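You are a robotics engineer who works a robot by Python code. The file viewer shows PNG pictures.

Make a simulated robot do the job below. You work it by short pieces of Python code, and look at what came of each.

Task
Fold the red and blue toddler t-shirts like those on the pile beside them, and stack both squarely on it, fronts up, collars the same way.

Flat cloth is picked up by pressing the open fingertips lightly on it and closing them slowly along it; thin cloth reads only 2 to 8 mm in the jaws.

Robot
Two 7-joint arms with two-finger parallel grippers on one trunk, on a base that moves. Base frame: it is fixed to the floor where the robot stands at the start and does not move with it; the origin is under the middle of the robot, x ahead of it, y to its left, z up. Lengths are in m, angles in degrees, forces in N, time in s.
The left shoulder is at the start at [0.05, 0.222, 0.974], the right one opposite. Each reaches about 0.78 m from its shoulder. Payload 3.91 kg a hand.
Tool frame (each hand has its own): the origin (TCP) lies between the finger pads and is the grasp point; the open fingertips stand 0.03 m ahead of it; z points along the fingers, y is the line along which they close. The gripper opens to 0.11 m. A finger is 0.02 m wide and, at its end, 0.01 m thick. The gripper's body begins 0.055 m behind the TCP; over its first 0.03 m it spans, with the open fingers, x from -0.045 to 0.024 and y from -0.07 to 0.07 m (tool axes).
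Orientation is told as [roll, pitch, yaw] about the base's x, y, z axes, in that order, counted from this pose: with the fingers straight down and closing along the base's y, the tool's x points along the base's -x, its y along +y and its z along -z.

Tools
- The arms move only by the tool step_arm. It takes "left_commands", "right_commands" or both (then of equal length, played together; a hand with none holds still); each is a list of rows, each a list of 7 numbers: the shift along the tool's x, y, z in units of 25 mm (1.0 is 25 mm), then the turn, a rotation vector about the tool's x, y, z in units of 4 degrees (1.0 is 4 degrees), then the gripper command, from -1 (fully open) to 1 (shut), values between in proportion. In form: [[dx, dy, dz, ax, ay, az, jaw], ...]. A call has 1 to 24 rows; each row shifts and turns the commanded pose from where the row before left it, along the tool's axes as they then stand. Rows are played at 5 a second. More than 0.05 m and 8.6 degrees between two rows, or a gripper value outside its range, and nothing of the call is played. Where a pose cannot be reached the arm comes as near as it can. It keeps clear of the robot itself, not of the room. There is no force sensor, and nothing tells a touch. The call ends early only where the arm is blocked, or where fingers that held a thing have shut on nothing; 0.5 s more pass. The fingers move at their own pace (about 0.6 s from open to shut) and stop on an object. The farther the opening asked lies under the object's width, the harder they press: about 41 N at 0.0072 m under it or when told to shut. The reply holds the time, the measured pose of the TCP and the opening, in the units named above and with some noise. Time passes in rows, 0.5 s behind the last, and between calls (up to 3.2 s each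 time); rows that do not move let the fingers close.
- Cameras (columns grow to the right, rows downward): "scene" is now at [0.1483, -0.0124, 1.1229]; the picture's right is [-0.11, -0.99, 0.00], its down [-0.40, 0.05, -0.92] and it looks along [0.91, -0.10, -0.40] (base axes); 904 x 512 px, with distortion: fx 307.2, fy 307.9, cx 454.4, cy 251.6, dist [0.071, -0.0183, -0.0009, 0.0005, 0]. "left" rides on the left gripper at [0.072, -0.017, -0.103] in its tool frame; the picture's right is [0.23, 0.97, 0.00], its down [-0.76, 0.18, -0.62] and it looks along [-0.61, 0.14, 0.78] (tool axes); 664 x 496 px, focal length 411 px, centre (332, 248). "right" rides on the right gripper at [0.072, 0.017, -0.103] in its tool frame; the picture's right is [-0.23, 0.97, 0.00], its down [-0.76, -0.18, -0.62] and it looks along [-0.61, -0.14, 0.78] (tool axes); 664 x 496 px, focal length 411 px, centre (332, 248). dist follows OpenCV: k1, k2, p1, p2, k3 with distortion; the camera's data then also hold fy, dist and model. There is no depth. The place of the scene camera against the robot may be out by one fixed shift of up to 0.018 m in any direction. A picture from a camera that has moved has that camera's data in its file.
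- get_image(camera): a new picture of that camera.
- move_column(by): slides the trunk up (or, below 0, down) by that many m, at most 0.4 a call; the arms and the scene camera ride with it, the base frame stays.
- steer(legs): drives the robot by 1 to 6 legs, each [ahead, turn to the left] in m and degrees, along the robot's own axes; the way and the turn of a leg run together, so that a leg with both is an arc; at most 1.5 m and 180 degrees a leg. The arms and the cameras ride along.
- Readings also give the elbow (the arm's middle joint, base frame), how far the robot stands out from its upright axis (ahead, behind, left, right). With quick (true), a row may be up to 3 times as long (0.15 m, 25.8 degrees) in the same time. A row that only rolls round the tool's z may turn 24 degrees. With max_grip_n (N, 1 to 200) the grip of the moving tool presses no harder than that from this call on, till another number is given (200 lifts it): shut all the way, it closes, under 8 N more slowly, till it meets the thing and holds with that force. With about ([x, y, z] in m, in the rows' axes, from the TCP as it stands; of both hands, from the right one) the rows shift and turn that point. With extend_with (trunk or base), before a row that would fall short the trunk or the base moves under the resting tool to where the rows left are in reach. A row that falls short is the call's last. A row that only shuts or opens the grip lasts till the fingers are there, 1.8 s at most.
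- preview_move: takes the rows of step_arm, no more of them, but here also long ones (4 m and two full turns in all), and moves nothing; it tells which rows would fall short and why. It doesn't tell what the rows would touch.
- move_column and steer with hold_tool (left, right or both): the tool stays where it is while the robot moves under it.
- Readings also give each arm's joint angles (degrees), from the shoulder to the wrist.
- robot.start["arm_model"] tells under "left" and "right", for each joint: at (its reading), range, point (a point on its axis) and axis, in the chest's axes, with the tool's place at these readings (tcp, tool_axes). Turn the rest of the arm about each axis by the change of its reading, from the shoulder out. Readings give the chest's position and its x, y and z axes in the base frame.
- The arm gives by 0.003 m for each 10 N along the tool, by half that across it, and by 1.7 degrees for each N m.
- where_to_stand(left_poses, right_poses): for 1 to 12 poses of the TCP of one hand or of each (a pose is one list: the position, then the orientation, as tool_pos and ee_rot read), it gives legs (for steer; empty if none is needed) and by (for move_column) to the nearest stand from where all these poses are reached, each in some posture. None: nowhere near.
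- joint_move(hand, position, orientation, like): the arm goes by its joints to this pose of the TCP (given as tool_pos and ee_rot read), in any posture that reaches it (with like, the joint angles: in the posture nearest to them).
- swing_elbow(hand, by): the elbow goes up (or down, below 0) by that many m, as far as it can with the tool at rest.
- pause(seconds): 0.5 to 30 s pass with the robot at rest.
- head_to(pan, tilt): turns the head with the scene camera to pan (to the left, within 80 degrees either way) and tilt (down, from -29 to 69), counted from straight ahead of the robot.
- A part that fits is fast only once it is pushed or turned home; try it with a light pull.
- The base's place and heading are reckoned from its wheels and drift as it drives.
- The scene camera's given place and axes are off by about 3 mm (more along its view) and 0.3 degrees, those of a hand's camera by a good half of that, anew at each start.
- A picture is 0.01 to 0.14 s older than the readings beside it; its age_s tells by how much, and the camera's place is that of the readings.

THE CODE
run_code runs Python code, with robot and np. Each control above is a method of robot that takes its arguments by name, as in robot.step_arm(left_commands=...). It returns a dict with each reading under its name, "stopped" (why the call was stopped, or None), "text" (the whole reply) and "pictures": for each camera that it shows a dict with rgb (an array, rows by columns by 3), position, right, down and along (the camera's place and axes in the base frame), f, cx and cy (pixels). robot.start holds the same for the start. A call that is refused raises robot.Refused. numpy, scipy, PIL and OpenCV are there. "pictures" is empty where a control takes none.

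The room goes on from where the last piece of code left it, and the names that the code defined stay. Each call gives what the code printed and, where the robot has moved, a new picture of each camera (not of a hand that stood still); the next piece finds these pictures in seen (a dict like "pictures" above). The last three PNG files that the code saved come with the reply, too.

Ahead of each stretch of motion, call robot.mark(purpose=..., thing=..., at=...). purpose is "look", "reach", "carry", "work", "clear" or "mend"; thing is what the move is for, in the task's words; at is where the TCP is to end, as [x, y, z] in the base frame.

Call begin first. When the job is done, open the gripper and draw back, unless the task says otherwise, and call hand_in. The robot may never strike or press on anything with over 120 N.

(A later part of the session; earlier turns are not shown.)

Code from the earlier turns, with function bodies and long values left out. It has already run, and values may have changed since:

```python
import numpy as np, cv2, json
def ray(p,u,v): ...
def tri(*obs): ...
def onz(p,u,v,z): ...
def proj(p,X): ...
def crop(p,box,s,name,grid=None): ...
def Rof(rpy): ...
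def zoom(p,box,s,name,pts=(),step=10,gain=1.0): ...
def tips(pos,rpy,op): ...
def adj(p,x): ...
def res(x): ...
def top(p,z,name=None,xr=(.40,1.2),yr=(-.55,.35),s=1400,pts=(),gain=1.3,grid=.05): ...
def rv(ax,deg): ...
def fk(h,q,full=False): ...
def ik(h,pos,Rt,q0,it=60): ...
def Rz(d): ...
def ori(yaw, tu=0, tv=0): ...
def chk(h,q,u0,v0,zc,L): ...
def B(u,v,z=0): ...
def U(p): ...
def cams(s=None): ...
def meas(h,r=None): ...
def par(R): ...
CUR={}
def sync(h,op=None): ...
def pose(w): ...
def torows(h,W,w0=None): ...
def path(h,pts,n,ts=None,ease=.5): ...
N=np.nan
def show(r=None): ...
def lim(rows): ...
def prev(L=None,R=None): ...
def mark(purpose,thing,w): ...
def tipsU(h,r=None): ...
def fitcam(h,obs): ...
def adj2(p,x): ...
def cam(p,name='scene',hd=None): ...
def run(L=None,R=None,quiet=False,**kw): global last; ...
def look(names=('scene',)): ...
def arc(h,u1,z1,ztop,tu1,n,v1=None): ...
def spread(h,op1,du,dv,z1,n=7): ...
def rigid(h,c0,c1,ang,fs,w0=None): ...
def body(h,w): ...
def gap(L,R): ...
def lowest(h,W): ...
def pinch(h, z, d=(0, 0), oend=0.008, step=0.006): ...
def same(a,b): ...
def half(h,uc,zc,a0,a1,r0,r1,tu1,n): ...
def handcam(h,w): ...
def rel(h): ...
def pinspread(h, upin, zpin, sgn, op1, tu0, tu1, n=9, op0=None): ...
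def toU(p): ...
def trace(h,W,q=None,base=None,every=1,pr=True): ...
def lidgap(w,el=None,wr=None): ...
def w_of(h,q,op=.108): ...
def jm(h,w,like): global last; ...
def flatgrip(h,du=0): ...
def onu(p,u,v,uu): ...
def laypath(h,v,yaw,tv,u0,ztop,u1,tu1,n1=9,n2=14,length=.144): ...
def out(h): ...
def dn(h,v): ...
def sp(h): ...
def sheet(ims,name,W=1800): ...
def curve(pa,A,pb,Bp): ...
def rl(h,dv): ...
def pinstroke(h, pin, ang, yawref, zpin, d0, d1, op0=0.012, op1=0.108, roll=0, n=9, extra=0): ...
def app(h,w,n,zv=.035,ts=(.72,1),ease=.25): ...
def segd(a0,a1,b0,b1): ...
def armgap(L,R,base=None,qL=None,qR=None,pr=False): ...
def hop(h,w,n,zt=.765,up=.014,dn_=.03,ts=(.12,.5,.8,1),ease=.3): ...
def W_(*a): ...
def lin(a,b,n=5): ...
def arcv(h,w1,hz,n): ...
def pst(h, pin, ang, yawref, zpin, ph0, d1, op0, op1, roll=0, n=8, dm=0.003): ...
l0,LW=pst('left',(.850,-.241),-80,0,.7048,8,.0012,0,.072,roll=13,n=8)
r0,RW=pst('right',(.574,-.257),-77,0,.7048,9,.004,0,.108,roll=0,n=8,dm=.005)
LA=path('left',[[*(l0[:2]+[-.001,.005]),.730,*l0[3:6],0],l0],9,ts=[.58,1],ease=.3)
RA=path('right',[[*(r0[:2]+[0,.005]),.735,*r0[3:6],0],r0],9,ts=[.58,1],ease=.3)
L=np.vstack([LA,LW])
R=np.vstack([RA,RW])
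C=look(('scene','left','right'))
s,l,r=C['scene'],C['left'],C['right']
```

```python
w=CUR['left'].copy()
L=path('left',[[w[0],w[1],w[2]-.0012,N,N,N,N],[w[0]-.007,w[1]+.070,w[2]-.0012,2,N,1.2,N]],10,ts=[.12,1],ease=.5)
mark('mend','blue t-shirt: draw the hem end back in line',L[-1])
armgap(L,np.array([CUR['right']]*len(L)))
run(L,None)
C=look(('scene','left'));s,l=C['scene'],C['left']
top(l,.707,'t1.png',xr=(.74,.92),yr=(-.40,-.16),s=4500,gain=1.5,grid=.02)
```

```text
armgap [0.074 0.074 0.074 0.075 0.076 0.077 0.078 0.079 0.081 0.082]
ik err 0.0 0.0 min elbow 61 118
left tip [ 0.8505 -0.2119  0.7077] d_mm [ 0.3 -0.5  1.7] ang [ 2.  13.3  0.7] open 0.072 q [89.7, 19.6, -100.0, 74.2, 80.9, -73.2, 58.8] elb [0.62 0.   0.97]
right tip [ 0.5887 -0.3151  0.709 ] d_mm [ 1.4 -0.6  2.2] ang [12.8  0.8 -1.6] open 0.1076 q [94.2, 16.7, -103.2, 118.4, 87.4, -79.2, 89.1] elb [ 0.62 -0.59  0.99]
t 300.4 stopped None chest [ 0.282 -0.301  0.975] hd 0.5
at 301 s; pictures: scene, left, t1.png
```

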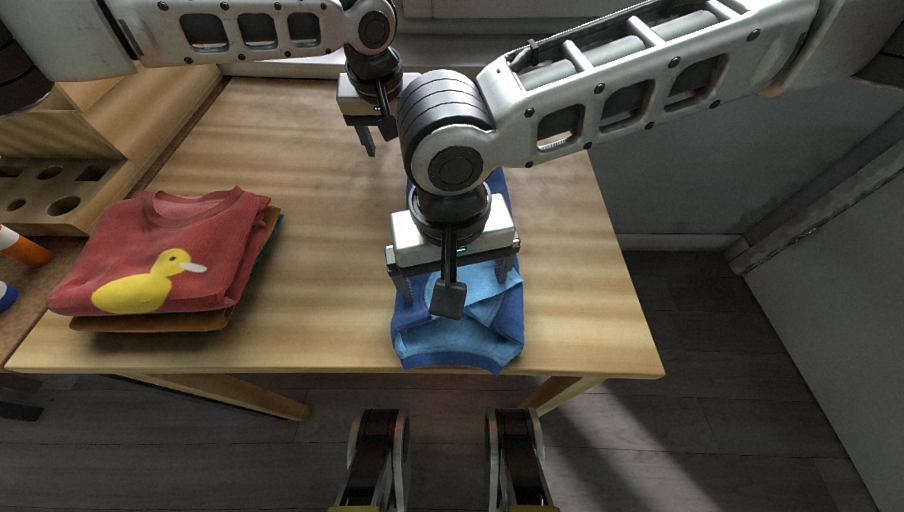

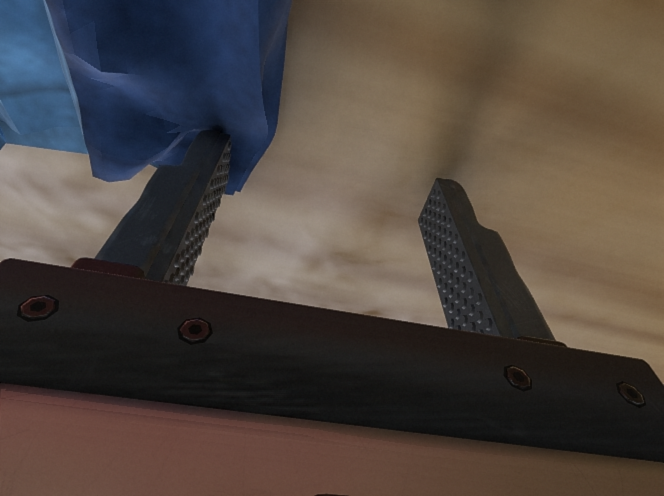

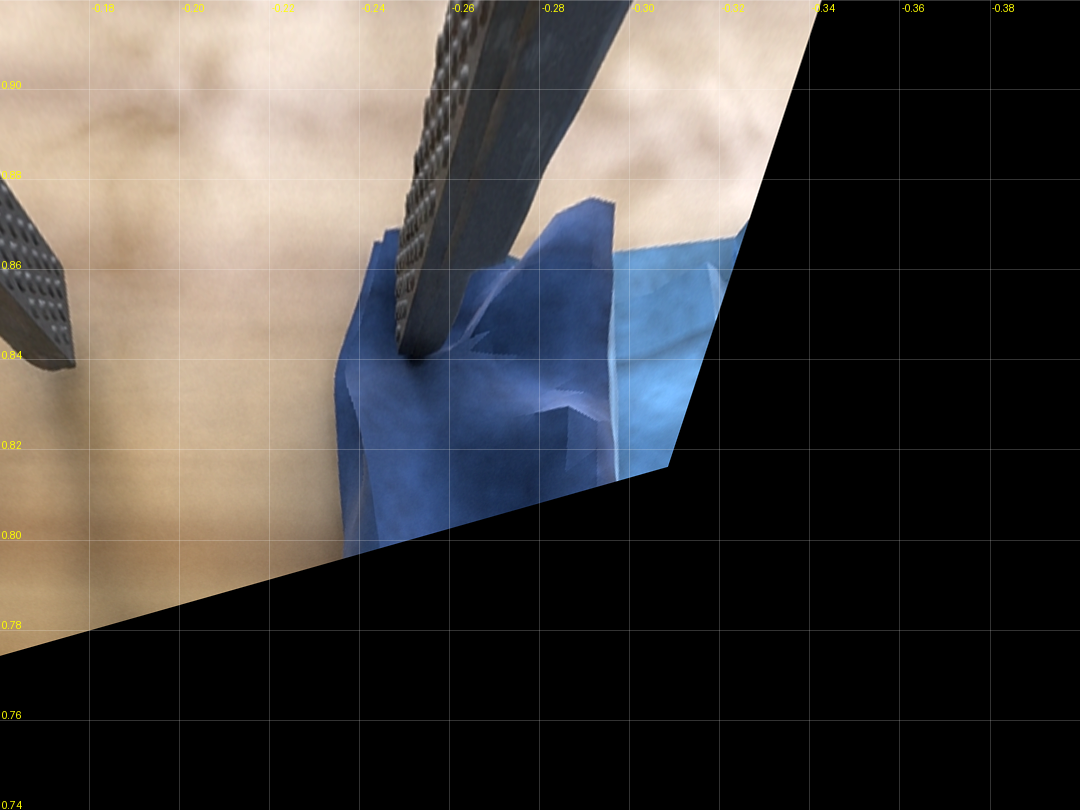

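```python
wl=CUR['left'].copy();wr=CUR['right'].copy()
lh=W_(.803,-.256,.745,-90,0,-8,.040);rh=W_(.803,-.370,.745,90,0,8,.040)
n=24
L=path('left',[[wl[0]+.002,wl[1]+.002,wl[2],6,N,N,N],[wl[0]+.002,wl[1]+.002,wl[2]+.03,0,N,N,N],[.83,-.225,.76,-50,6,-5,.045],lh],n,ts=[.11,.26,.62,1],ease=.1)
R=path('right',[[wr[0]-.046,wr[1]+.006,wr[2],N,N,N,N],[wr[0]-.044,wr[1]+.004,wr[2]+.025,N,N,N,N],[.64,-.355,.77,48,2,4,.06],[.775,-.372,.76,80,1,7,.04],rh],n,ts=[.33,.44,.68,.88,1],ease=.1)
armgap(L,R);prev(L,R);print(R[:12,:3].round(3))
```

```text
armgap [0.092 0.101 0.109 0.115 0.121 0.126 0.129 0.129 0.131 0.132 0.133 0.135
 0.139 0.142 0.127 0.105 0.084 0.064 0.05  0.045 0.044 0.045 0.047 0.048]
ik err 0.0 0.0 min elbow 73 76
{'left_commands': (np.float64(0.011), np.float64(7.4)), 'right_commands': (np.float64(0.034), np.float64(8.5))}
every row is in reach
[[ 0.578 -0.313  0.707]
 [ 0.569 -0.312  0.707]
 [ 0.561 -0.311  0.707]
 [ 0.555 -0.31   0.707]
 [ 0.549 -0.309  0.707]
 [ 0.545 -0.309  0.707]
 [ 0.542 -0.309  0.707]
 [ 0.541 -0.308  0.707]
 [ 0.542 -0.309  0.712]
 [ 0.542 -0.31   0.725]
 [ 0.544 -0.311  0.735]
 [ 0.554 -0.317  0.744]]
at 301 s; pictures: scene
```

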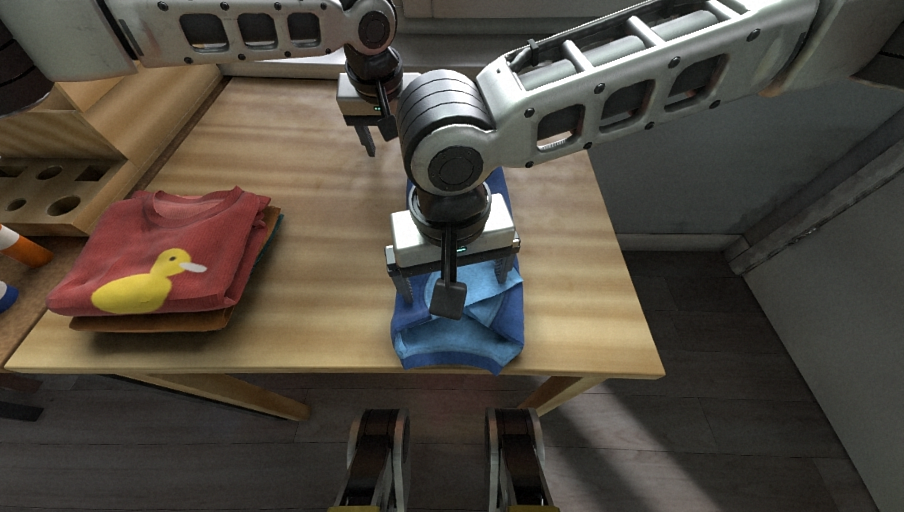

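```python
f=np.array([.04,.10,.19,.36,.56,.75,.9,.98,1.0])
R1=np.array([wr+np.array([-.046,.006,0,0,0,0,0])*x for x in f])
sv=CUR['right'];CUR['right']=R1[-1].copy()
R2=path('right',[[R1[-1][0]+.002,N,wr[2]+.024,N,N,N,N],[.64,-.355,.77,48,2,4,.06],[.775,-.372,.76,80,1,7,.04],rh],17,ts=[.14,.5,.8,1],ease=.1);CUR['right']=sv
R=np.vstack([R1,R2])
L=path('left',[[wl[0]+.002,wl[1]+.002,wl[2],6,N,N,N],[wl[0]+.002,wl[1]+.002,wl[2]+.026,2,N,N,N],[.83,-.225,.76,-50,6,-5,.045],lh],len(R),ts=[.10,.22,.62,1],ease=.1)
armgap(L,R);print(lim(torows('left',L)),lim(torows('right',R)),L[:6,2].round(4))
mark('work','blue t-shirt: draw the strip to the table edge',R1[-1]);run(L[:11],R[:11],quiet=True)
mark('reach','blue t-shirt: hem corners, for the half fold',rh);run(L[11:],R[11:])
C=look(('scene','left','right'));s,l,r=C['scene'],C['left'],C['right']
top(s,.707,'t1.png',xr=(.42,.90),yr=(-.50,-.12),s=2100,gain=1.15)
```

```text
armgap [0.085 0.089 0.093 0.1   0.11  0.119 0.126 0.129 0.13  0.132 0.132 0.134
 0.135 0.138 0.142 0.131 0.112 0.092 0.071 0.055 0.047 0.044 0.044 0.046
 0.047 0.048]
ik err 0.0 0.0 min elbow 73 76
(np.float64(0.011), np.float64(6.4)) (np.float64(0.033), np.float64(8.0)) [0.706  0.706  0.7062 0.713  0.724  0.7321]
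left tip [ 0.8034 -0.2562  0.7452] d_mm [ 0.4 -0.2  0.2] ang [-89.9  -0.1  -7.9] open 0.042 q [90.6, 18.0, -93.3, 72.7, 96.2, -80.9, -36.0] elb [ 0.62 -0.    0.98]
right tip [ 0.8042 -0.3708  0.7452] d_mm [ 1.2 -0.8  0.2] ang [89.9  0.1  8. ] open 0.0396 q [90.4, 23.1, -92.8, 76.0, 95.8, -81.1, -37.1] elb [ 0.62 -0.62  0.98]
t 306.7 stopped None chest [ 0.282 -0.301  0.974] hd 0.5
at 307 s; pictures: scene, right, left, t1.png
```

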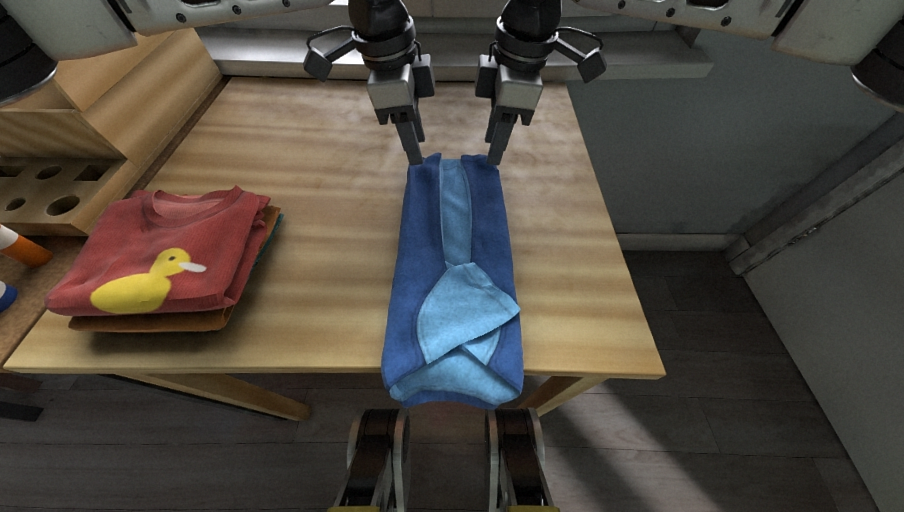

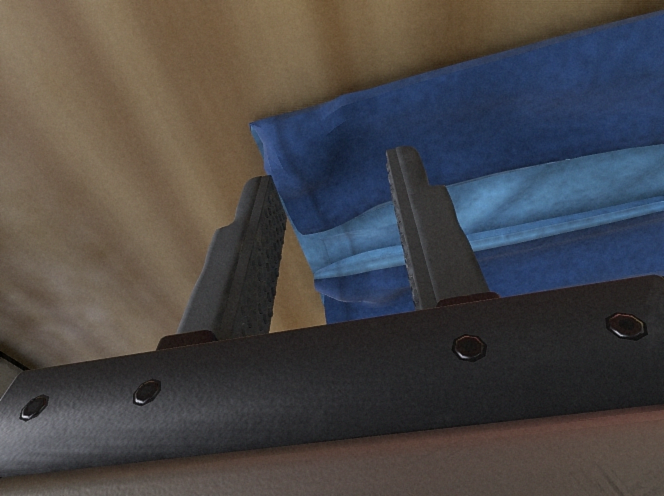

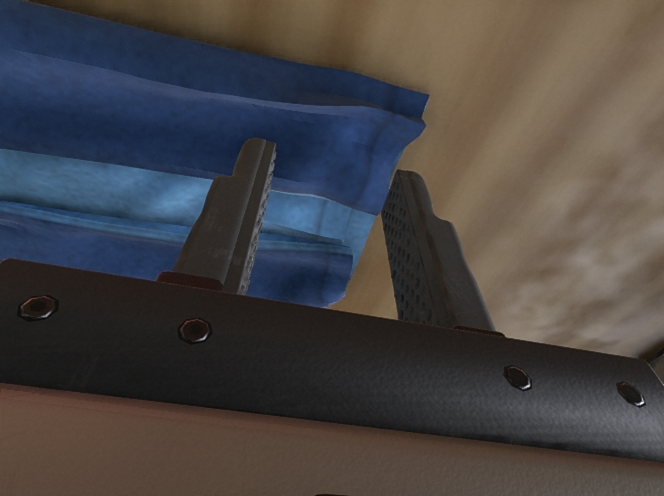

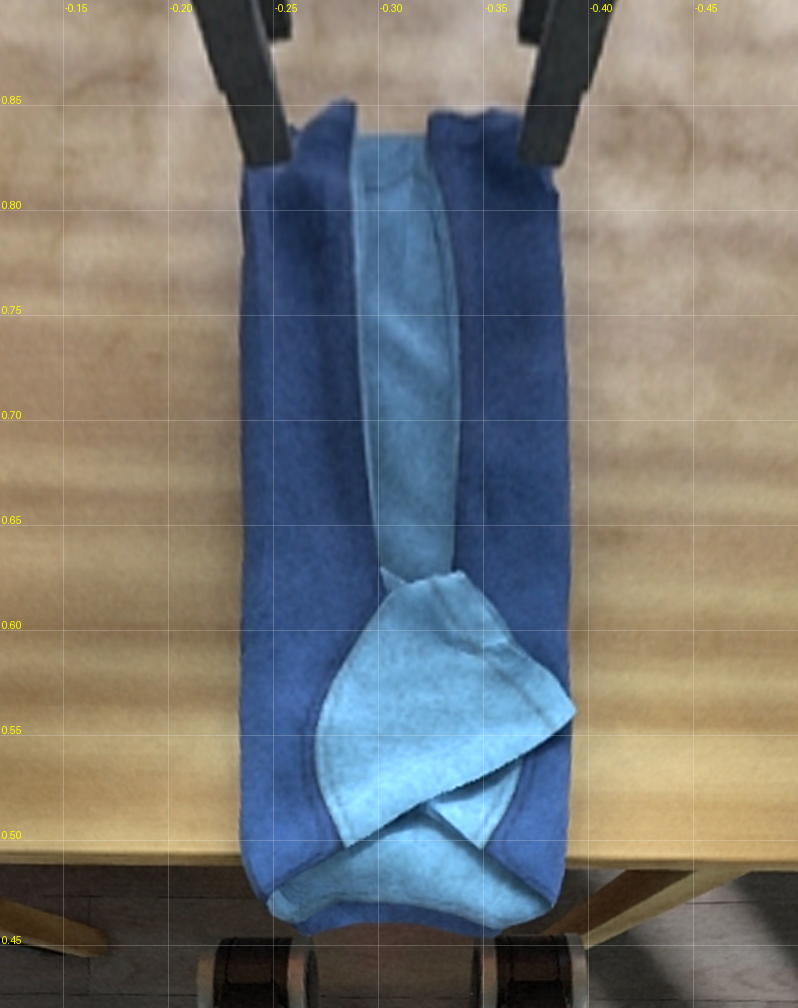

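```python
sheet([top(l,.707,None,xr=(.72,.87),yr=(-.35,-.21),s=5500,gain=1.6,grid=.02),top(r,.707,None,xr=(.72,.87),yr=(-.42,-.28),s=5500,gain=1.8,grid=.02)],'t1.png')
zoom(s,(370,340,540,420),9,'z1.png',step=10,gain=1.3)
print(tri((l,378,214),(r,316,280)),tri((l,352,254),(r,305,233)))
print(tri((s,438,154),(l,378,214)),tri((s,461,156),(r,305,233)))
```

```text
(array([ 0.8316, -0.2894,  0.718 ]), [0.0013, 0.0013]) (array([ 0.8282, -0.3228,  0.7145]), [0.001, 0.001])
(array([ 0.8314, -0.2864,  0.7208]), [0.0009, 0.0009]) (array([ 0.8271, -0.3248,  0.718 ]), [0.0013, 0.0013])
at 307 s; pictures: t1.png, z1.png
```

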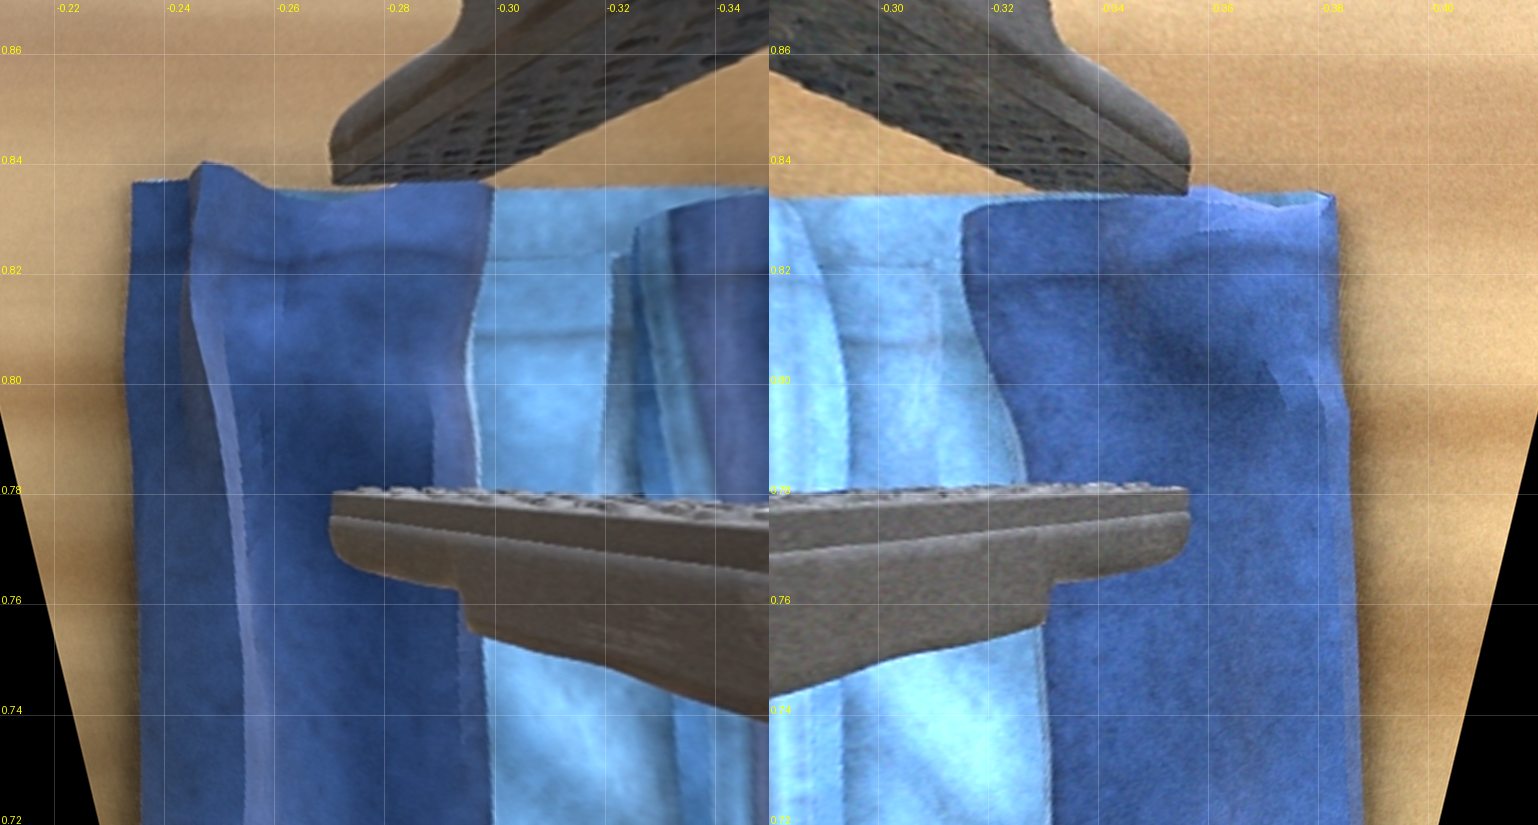

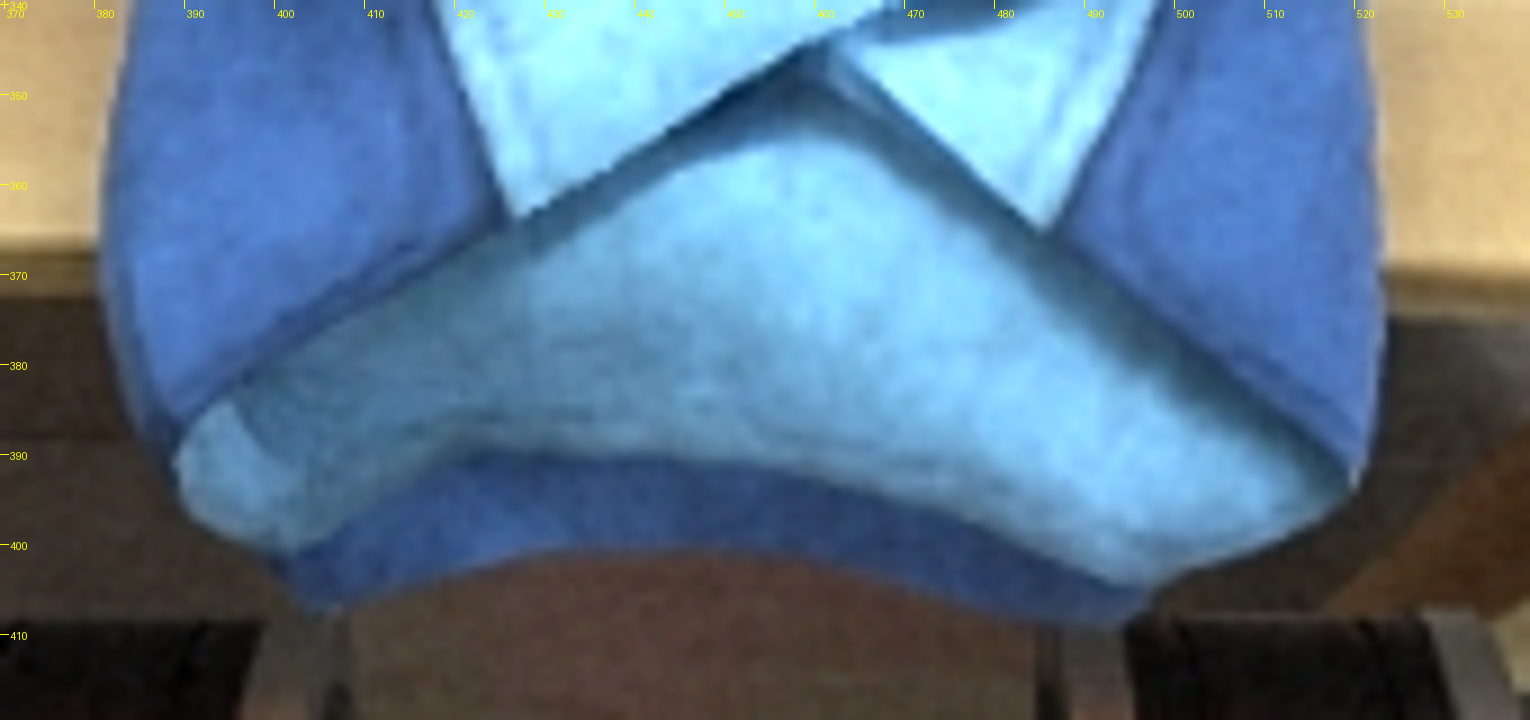

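```python
l0=W_(.809,-.254,.7057,-90,0,-8,.040);r0=W_(.8085,-.364,.7057,90,0,8,.040)
LA=path('left',[l0],5,ease=.5);RA=path('right',[r0],5,ease=.5);print(gap(LA,RA))
mark('reach','blue t-shirt: hem corners, for the half fold',r0)
run(LA,RA)
L,R=same(pinch('left',l0[2],d=(-1,0),oend=.010),pinch('right',r0[2],d=(-1,0),oend=.010))
mark('work','blue t-shirt: pinch the hem corners',R[-1])
run(L,R)
```

```text
[0.047 0.046 0.045 0.044 0.044]
left tip [ 0.8095 -0.2543  0.7072] d_mm [ 0.5 -0.3  1.5] ang [-90.2  -0.   -7.9] open 0.0398 q [86.6, 17.0, -94.2, 69.8, 93.7, -77.9, -38.3] elb [ 0.62 -0.01  0.96]
right tip [ 0.8093 -0.3644  0.7073] d_mm [ 0.8 -0.4  1.6] ang [89.8  0.   8. ] open 0.0396 q [87.5, 20.9, -95.7, 72.7, 94.7, -76.7, -38.4] elb [ 0.62 -0.61  0.96]
t 308.2 stopped None chest [ 0.282 -0.301  0.974] hd 0.5
left tip [ 0.7948 -0.2541  0.7072] d_mm [ 0.8 -0.1  1.5] ang [-90.2  -0.2  -8.2] open 0.0062 q [87.4, 19.1, -95.5, 74.8, 94.2, -76.6, -35.5] elb [0.62 0.   0.96]
right tip [ 0.7949 -0.3642  0.7073] d_mm [ 1.4 -0.2  1.6] ang [90.1  0.2  8. ] open 0.0036 q [87.6, 22.9, -95.7, 77.7, 93.8, -76.4, -35.6] elb [ 0.62 -0.62  0.96]
t 314.9 stopped None chest [ 0.282 -0.301  0.974] hd 0.5
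at 315 s; pictures: scene, right, left
```

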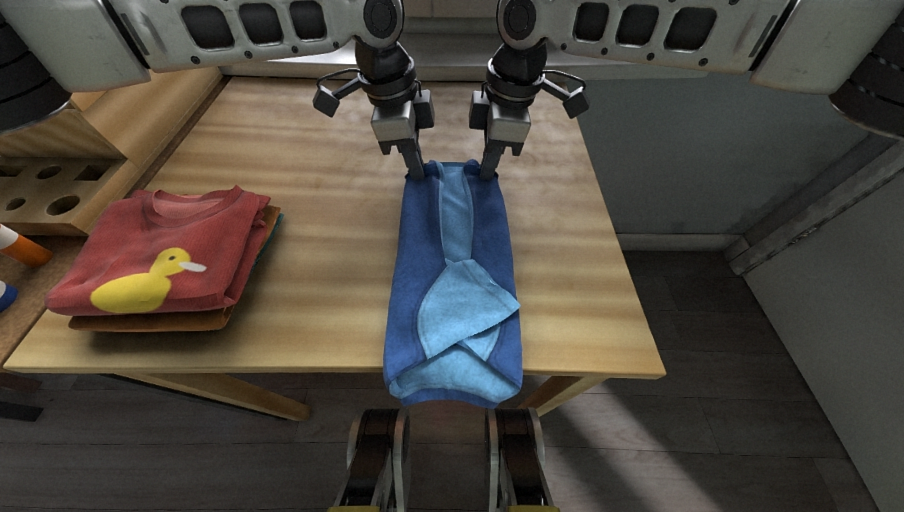

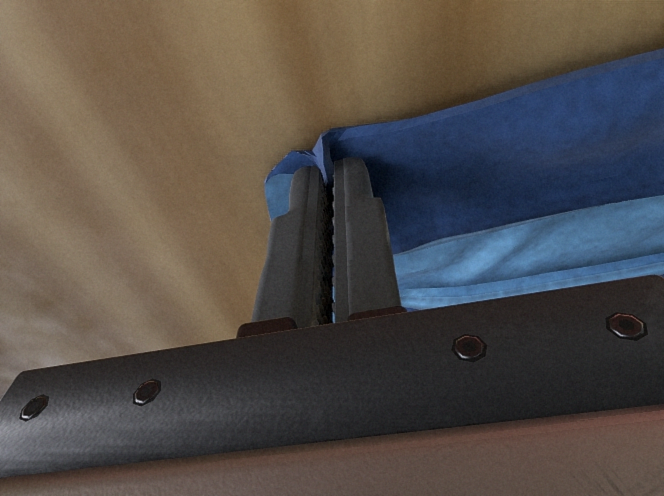

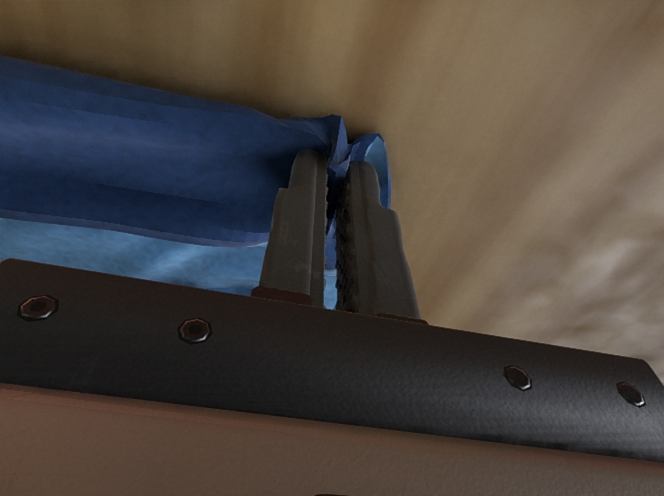

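```python
C=look(('scene','left','right'));s,l,r=C['scene'],C['left'],C['right']
sheet([zoom(l,(250,90,430,280),5,None,step=20,gain=2.2),zoom(r,(240,100,420,290),5,None,step=20,gain=2.6)],'z1.png')
zoom(s,(395,140,515,200),12,'z2.png',step=10,gain=1.6)
```

```text
at 315 s; pictures: z1.png, z2.png
```

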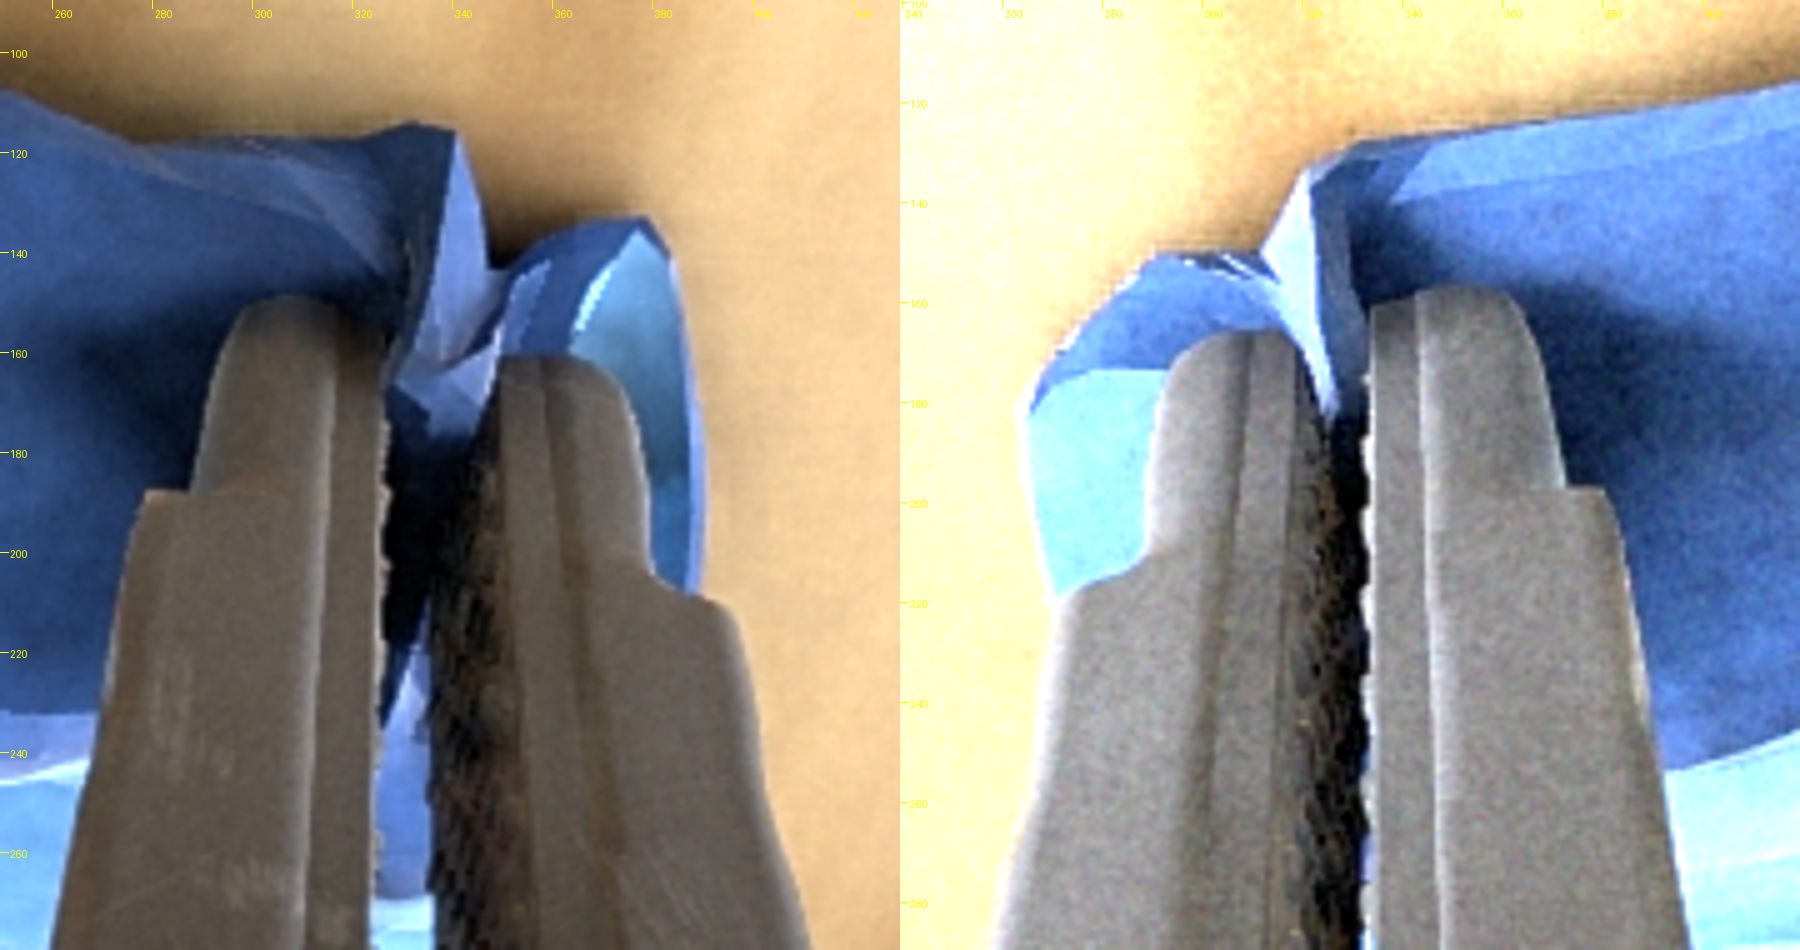

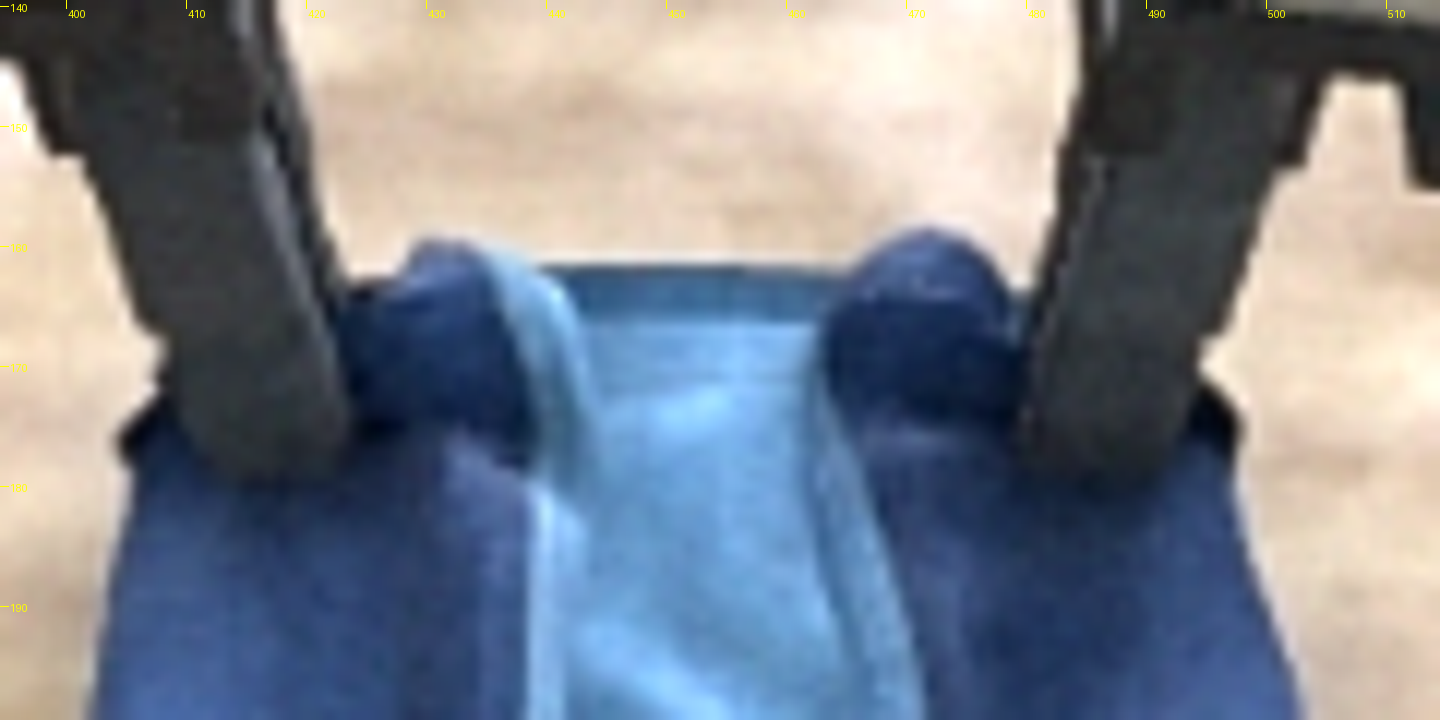

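```python
L=half('left',.652,.709,0,90,.142,.130,17,11);R=half('right',.652,.709,0,90,.142,.130,17,11)
for W,dv in((L,-.002),(R,-.002)):W[:,1]+=dv*np.linspace(0,1,len(W))
armgap(L,R);prev(L,R)
mark('work','blue t-shirt: fold it in half',[.513,-.368,.736,90,35,8,0])
run(L,R)
```

```text
armgap [0.044 0.044 0.044 0.044 0.044 0.044 0.044 0.044 0.044 0.044 0.044]
ik err 0.0 0.0 min elbow 77 80
{'left_commands': (np.float64(0.025), np.float64(1.9)), 'right_commands': (np.float64(0.025), np.float64(1.9))}
every row is in reach
left tip [ 0.6525 -0.2553  0.8393] d_mm [0.5 0.7 0.3] ang [-89.9  16.8  -8.2] open 0.0036 q [105.9, 32.3, -89.8, 125.1, 88.8, -81.9, 2.6] elb [0.58 0.06 1.04]
right tip [ 0.6525 -0.3674  0.8389] d_mm [ 0.5 -1.4 -0.1] ang [90.  16.8  8. ] open 0.0034 q [105.5, 37.3, -89.4, 127.7, 88.9, -82.6, 0.7] elb [ 0.57 -0.69  1.04]
t 317.6 stopped None chest [ 0.282 -0.301  0.974] hd 0.5
at 318 s; pictures: scene, right, left
```

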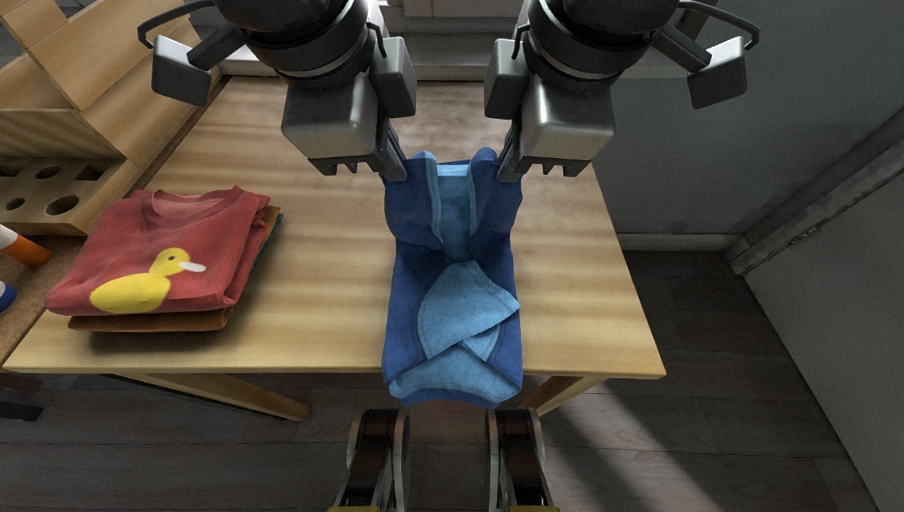

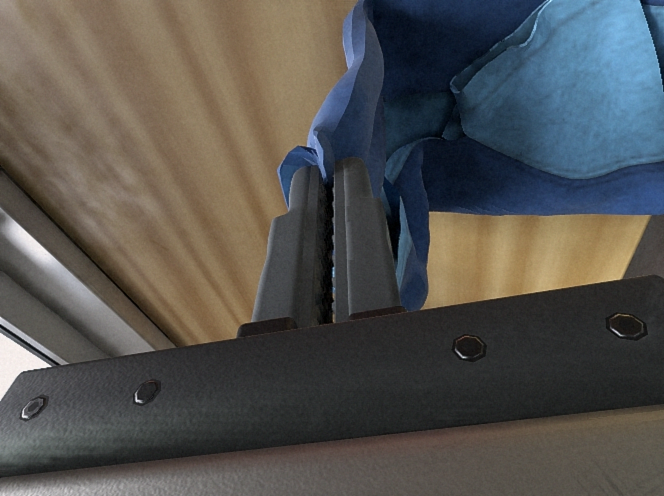

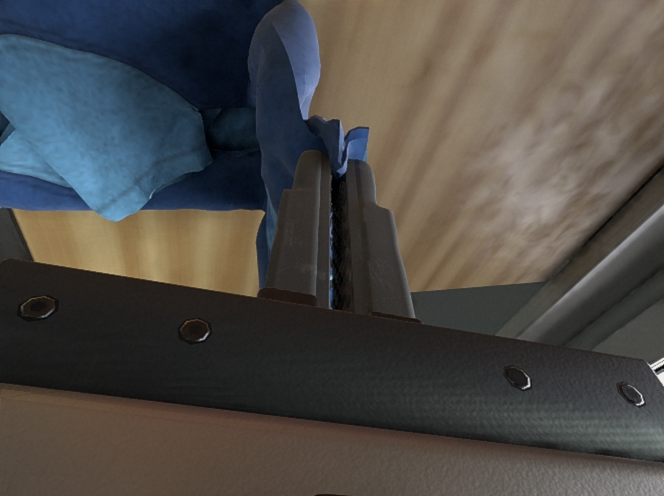

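```python
keep={h:CUR[h].copy() for h in CUR}
last=robot.steer(legs=[[-.23,0]],hold_tool='both');print(last['text'].split('\n')[0]);show()
sync('left');sync('right')
C=look(('scene','left','right'));s,l,r=C['scene'],C['left'],C['right']
top(s,.707,'t1.png',xr=(.42,.80),yr=(-.56,-.12),s=2100,gain=1.15)
```

```text
time_s: 323.0
left tip [ 0.6569 -0.2584  0.8387] d_mm [ 4.9 -2.4 -0.3] ang [-90.2  17.   -8.3] open 0.0036 q [98.3, 15.7, -89.7, 65.8, 88.6, -78.3, -40.7] elb [ 0.4  -0.02  1.02]
right tip [ 0.6569 -0.369   0.8387] d_mm [ 4.9 -3.  -0.3] ang [89.8 17.2  8. ] open 0.0034 q [98.9, 19.4, -90.7, 68.5, 89.2, -77.9, -41.1] elb [ 0.39 -0.6   1.02]
t 323.0 stopped None chest [ 0.057 -0.303  0.974] hd 0.2
at 323 s; pictures: scene, right, left, t1.png
```

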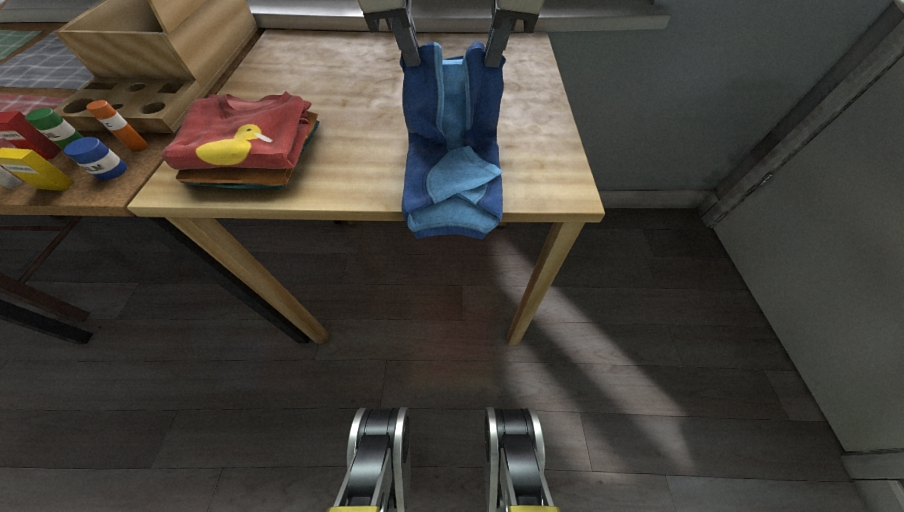

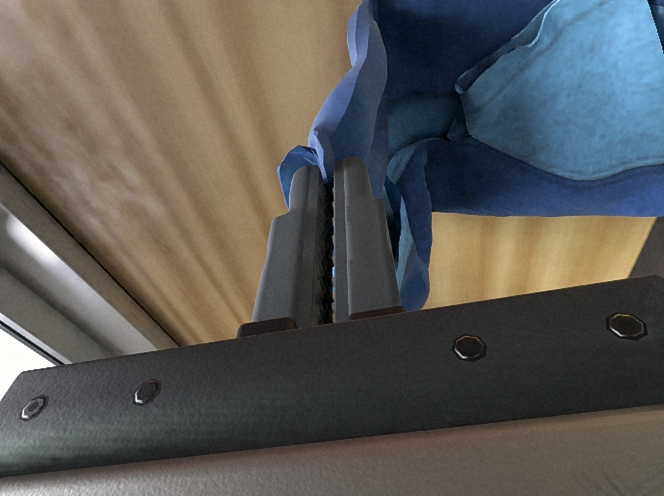

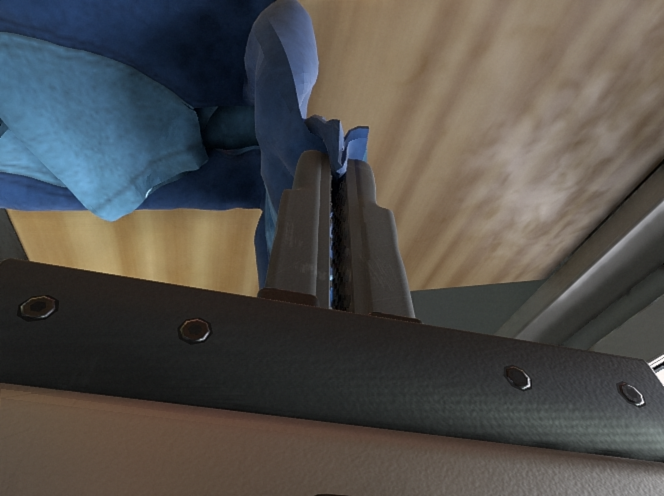

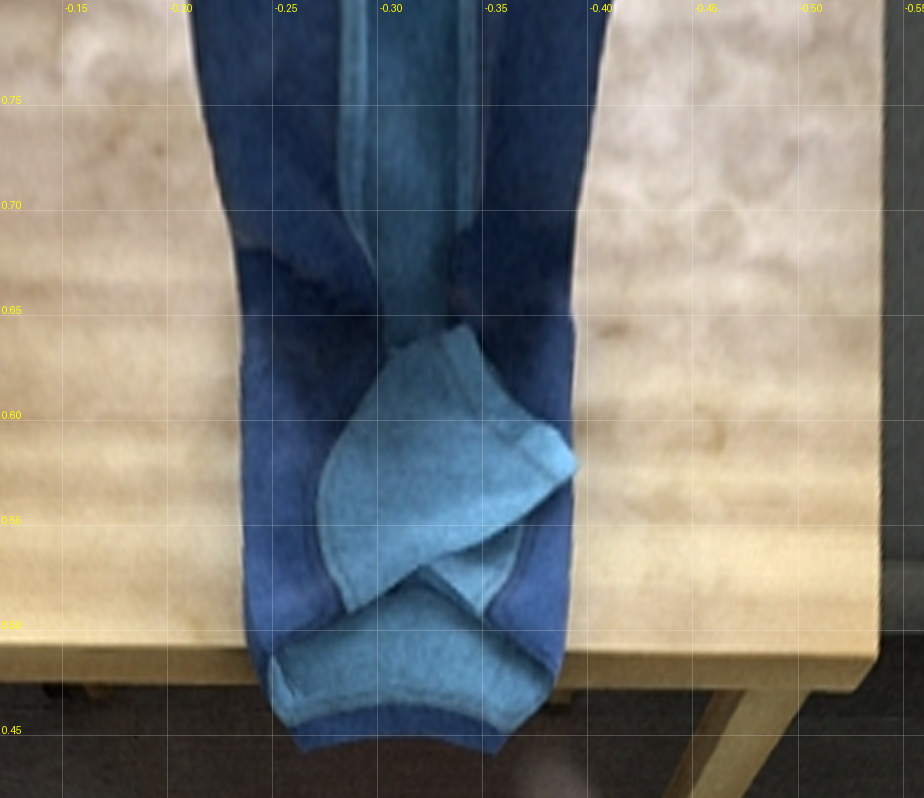

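```python
L=half('left',.652,.709,88,169,.130,.141,35,11);R=half('right',.652,.709,88,169,.130,.141,35,11)
for W,h,t in((L,'left',[-.2585,-90,-8]),(R,'right',[-.3685,90,8])):
    f=np.linspace(0,1,len(W));W[:,1]+=(t[0]-W[:,1])*f;W[:,3]+=(t[1]-W[:,3])*f;W[:,5]+=(t[2]-W[:,5])*f
armgap(L,R);prev(L,R)
mark('work','blue t-shirt: fold it in half',R[-1])
run(L,R)
C=look(('scene','left','right'));s,l,r=C['scene'],C['left'],C['right']
sheet([top(l,.715,None,xr=(.44,.70),yr=(-.42,-.20),s=3400,gain=1.5,grid=.02),top(r,.715,None,xr=(.44,.70),yr=(-.42,-.20),s=3400,gain=1.8,grid=.02)],'t1.png')
```

```text
armgap [0.045 0.045 0.044 0.044 0.044 0.044 0.044 0.044 0.044 0.044 0.044]
ik err 0.0 0.0 min elbow 71 74
{'left_commands': (np.float64(0.023), np.float64(2.0)), 'right_commands': (np.float64(0.023), np.float64(2.0))}
every row is in reach
left tip [ 0.5137 -0.2587  0.7359] d_mm [ 0.1 -0.2 -0.1] ang [-89.9  34.9  -8.1] open 0.0036 q [90.7, 30.5, -103.3, 120.8, 47.3, -73.0, 7.4] elb [0.37 0.05 0.97]
right tip [ 0.5132 -0.3685  0.7363] d_mm [-0.4  0.   0.4] ang [90.  35.2  7.7] open 0.0034 q [91.1, 35.0, -103.9, 123.2, 46.8, -72.3, 6.1] elb [ 0.36 -0.68  0.98]
t 325.7 stopped None chest [ 0.057 -0.303  0.975] hd 0.3
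at 328 s; pictures: scene, right, left, t1.png
```

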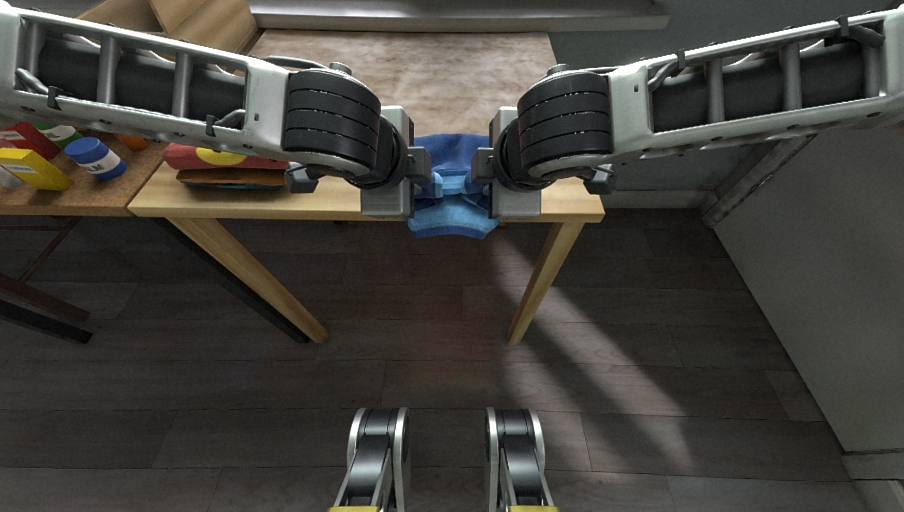

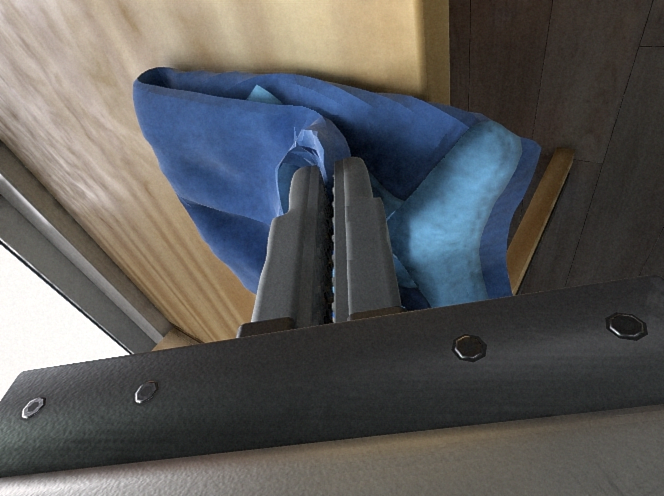

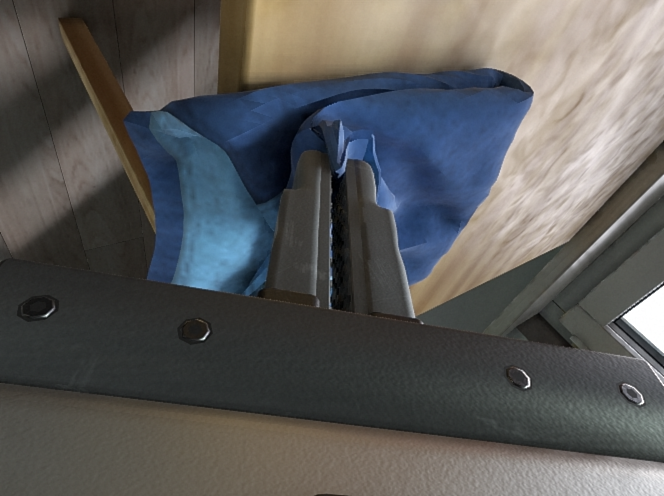

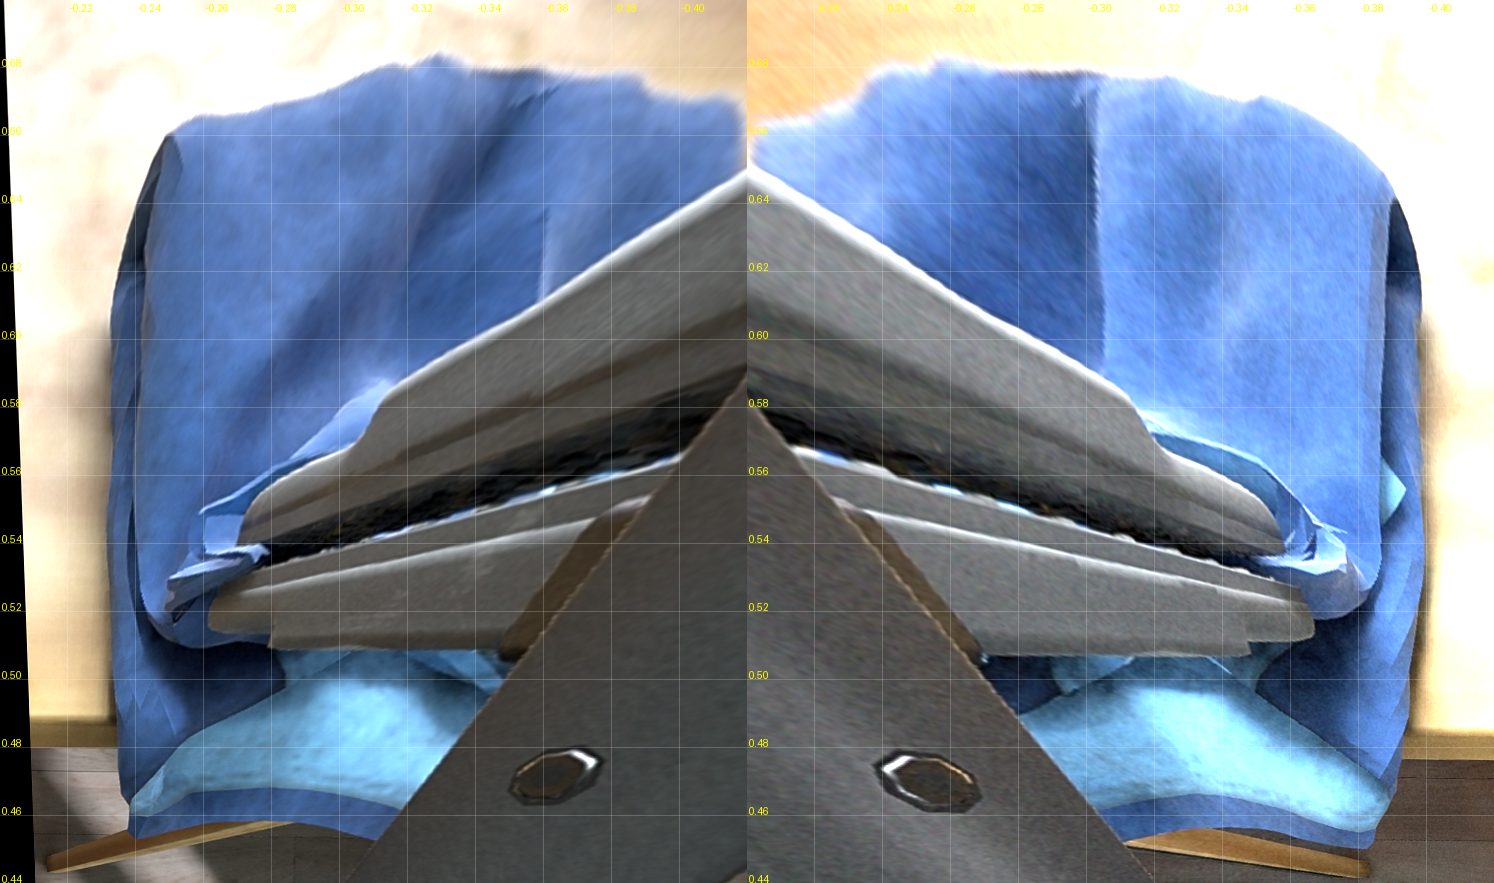

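```python
def rel2(h):
    return path(h,[[.5135,N,.734,N,34,N,.018],[.510,N,.734,N,30,N,.030],[.494,N,.742,N,20,N,.032],[.506,N,.783,N,6,N,.026],[.55,N,.780,N,-6,N,.012],[.562,N,.756,N,-10,N,.012]],16,ts=[.1,.2,.36,.58,.82,1],ease=.1)
L,R=rel2('left'),rel2('right')
for A in(L,R):A[:,6]=np.maximum(A[:,6],.012)
armgap(L,R);prev(L,R)
mark('clear','blue t-shirt: let go of the hem',R[-1])
run(L,R)
C=look(('scene','left','right'));s,l,r=C['scene'],C['left'],C['right']
zoom(s,(385,115,525,250),7,'z1.png',step=10,gain=1.4)
```

```text
armgap [0.044 0.044 0.044 0.044 0.044 0.044 0.044 0.044 0.044 0.044 0.044 0.044
 0.044 0.044 0.044 0.044]
ik err 0.0 0.0 min elbow 65 68
{'left_commands': (np.float64(0.018), np.float64(4.3)), 'right_commands': (np.float64(0.018), np.float64(4.3))}
every row is in reach
left tip [ 0.5621 -0.2588  0.7561] d_mm [ 0.1 -0.3  0.1] ang [-90.1 -10.   -7.9] open 0.0136 q [90.6, 15.1, -92.0, 65.0, 104.0, -89.0, -39.9] elb [ 0.4  -0.02  0.98]
right tip [ 0.5614 -0.3685  0.7556] d_mm [-0.6  0.  -0.4] ang [ 90.1 -10.1   7.9] open 0.0138 q [91.0, 19.0, -92.7, 67.8, 104.5, -88.8, -40.8] elb [ 0.39 -0.6   0.98]
t 336.3 stopped None chest [ 0.057 -0.303  0.975] hd 0.3
at 336 s; pictures: scene, right, left, z1.png
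```

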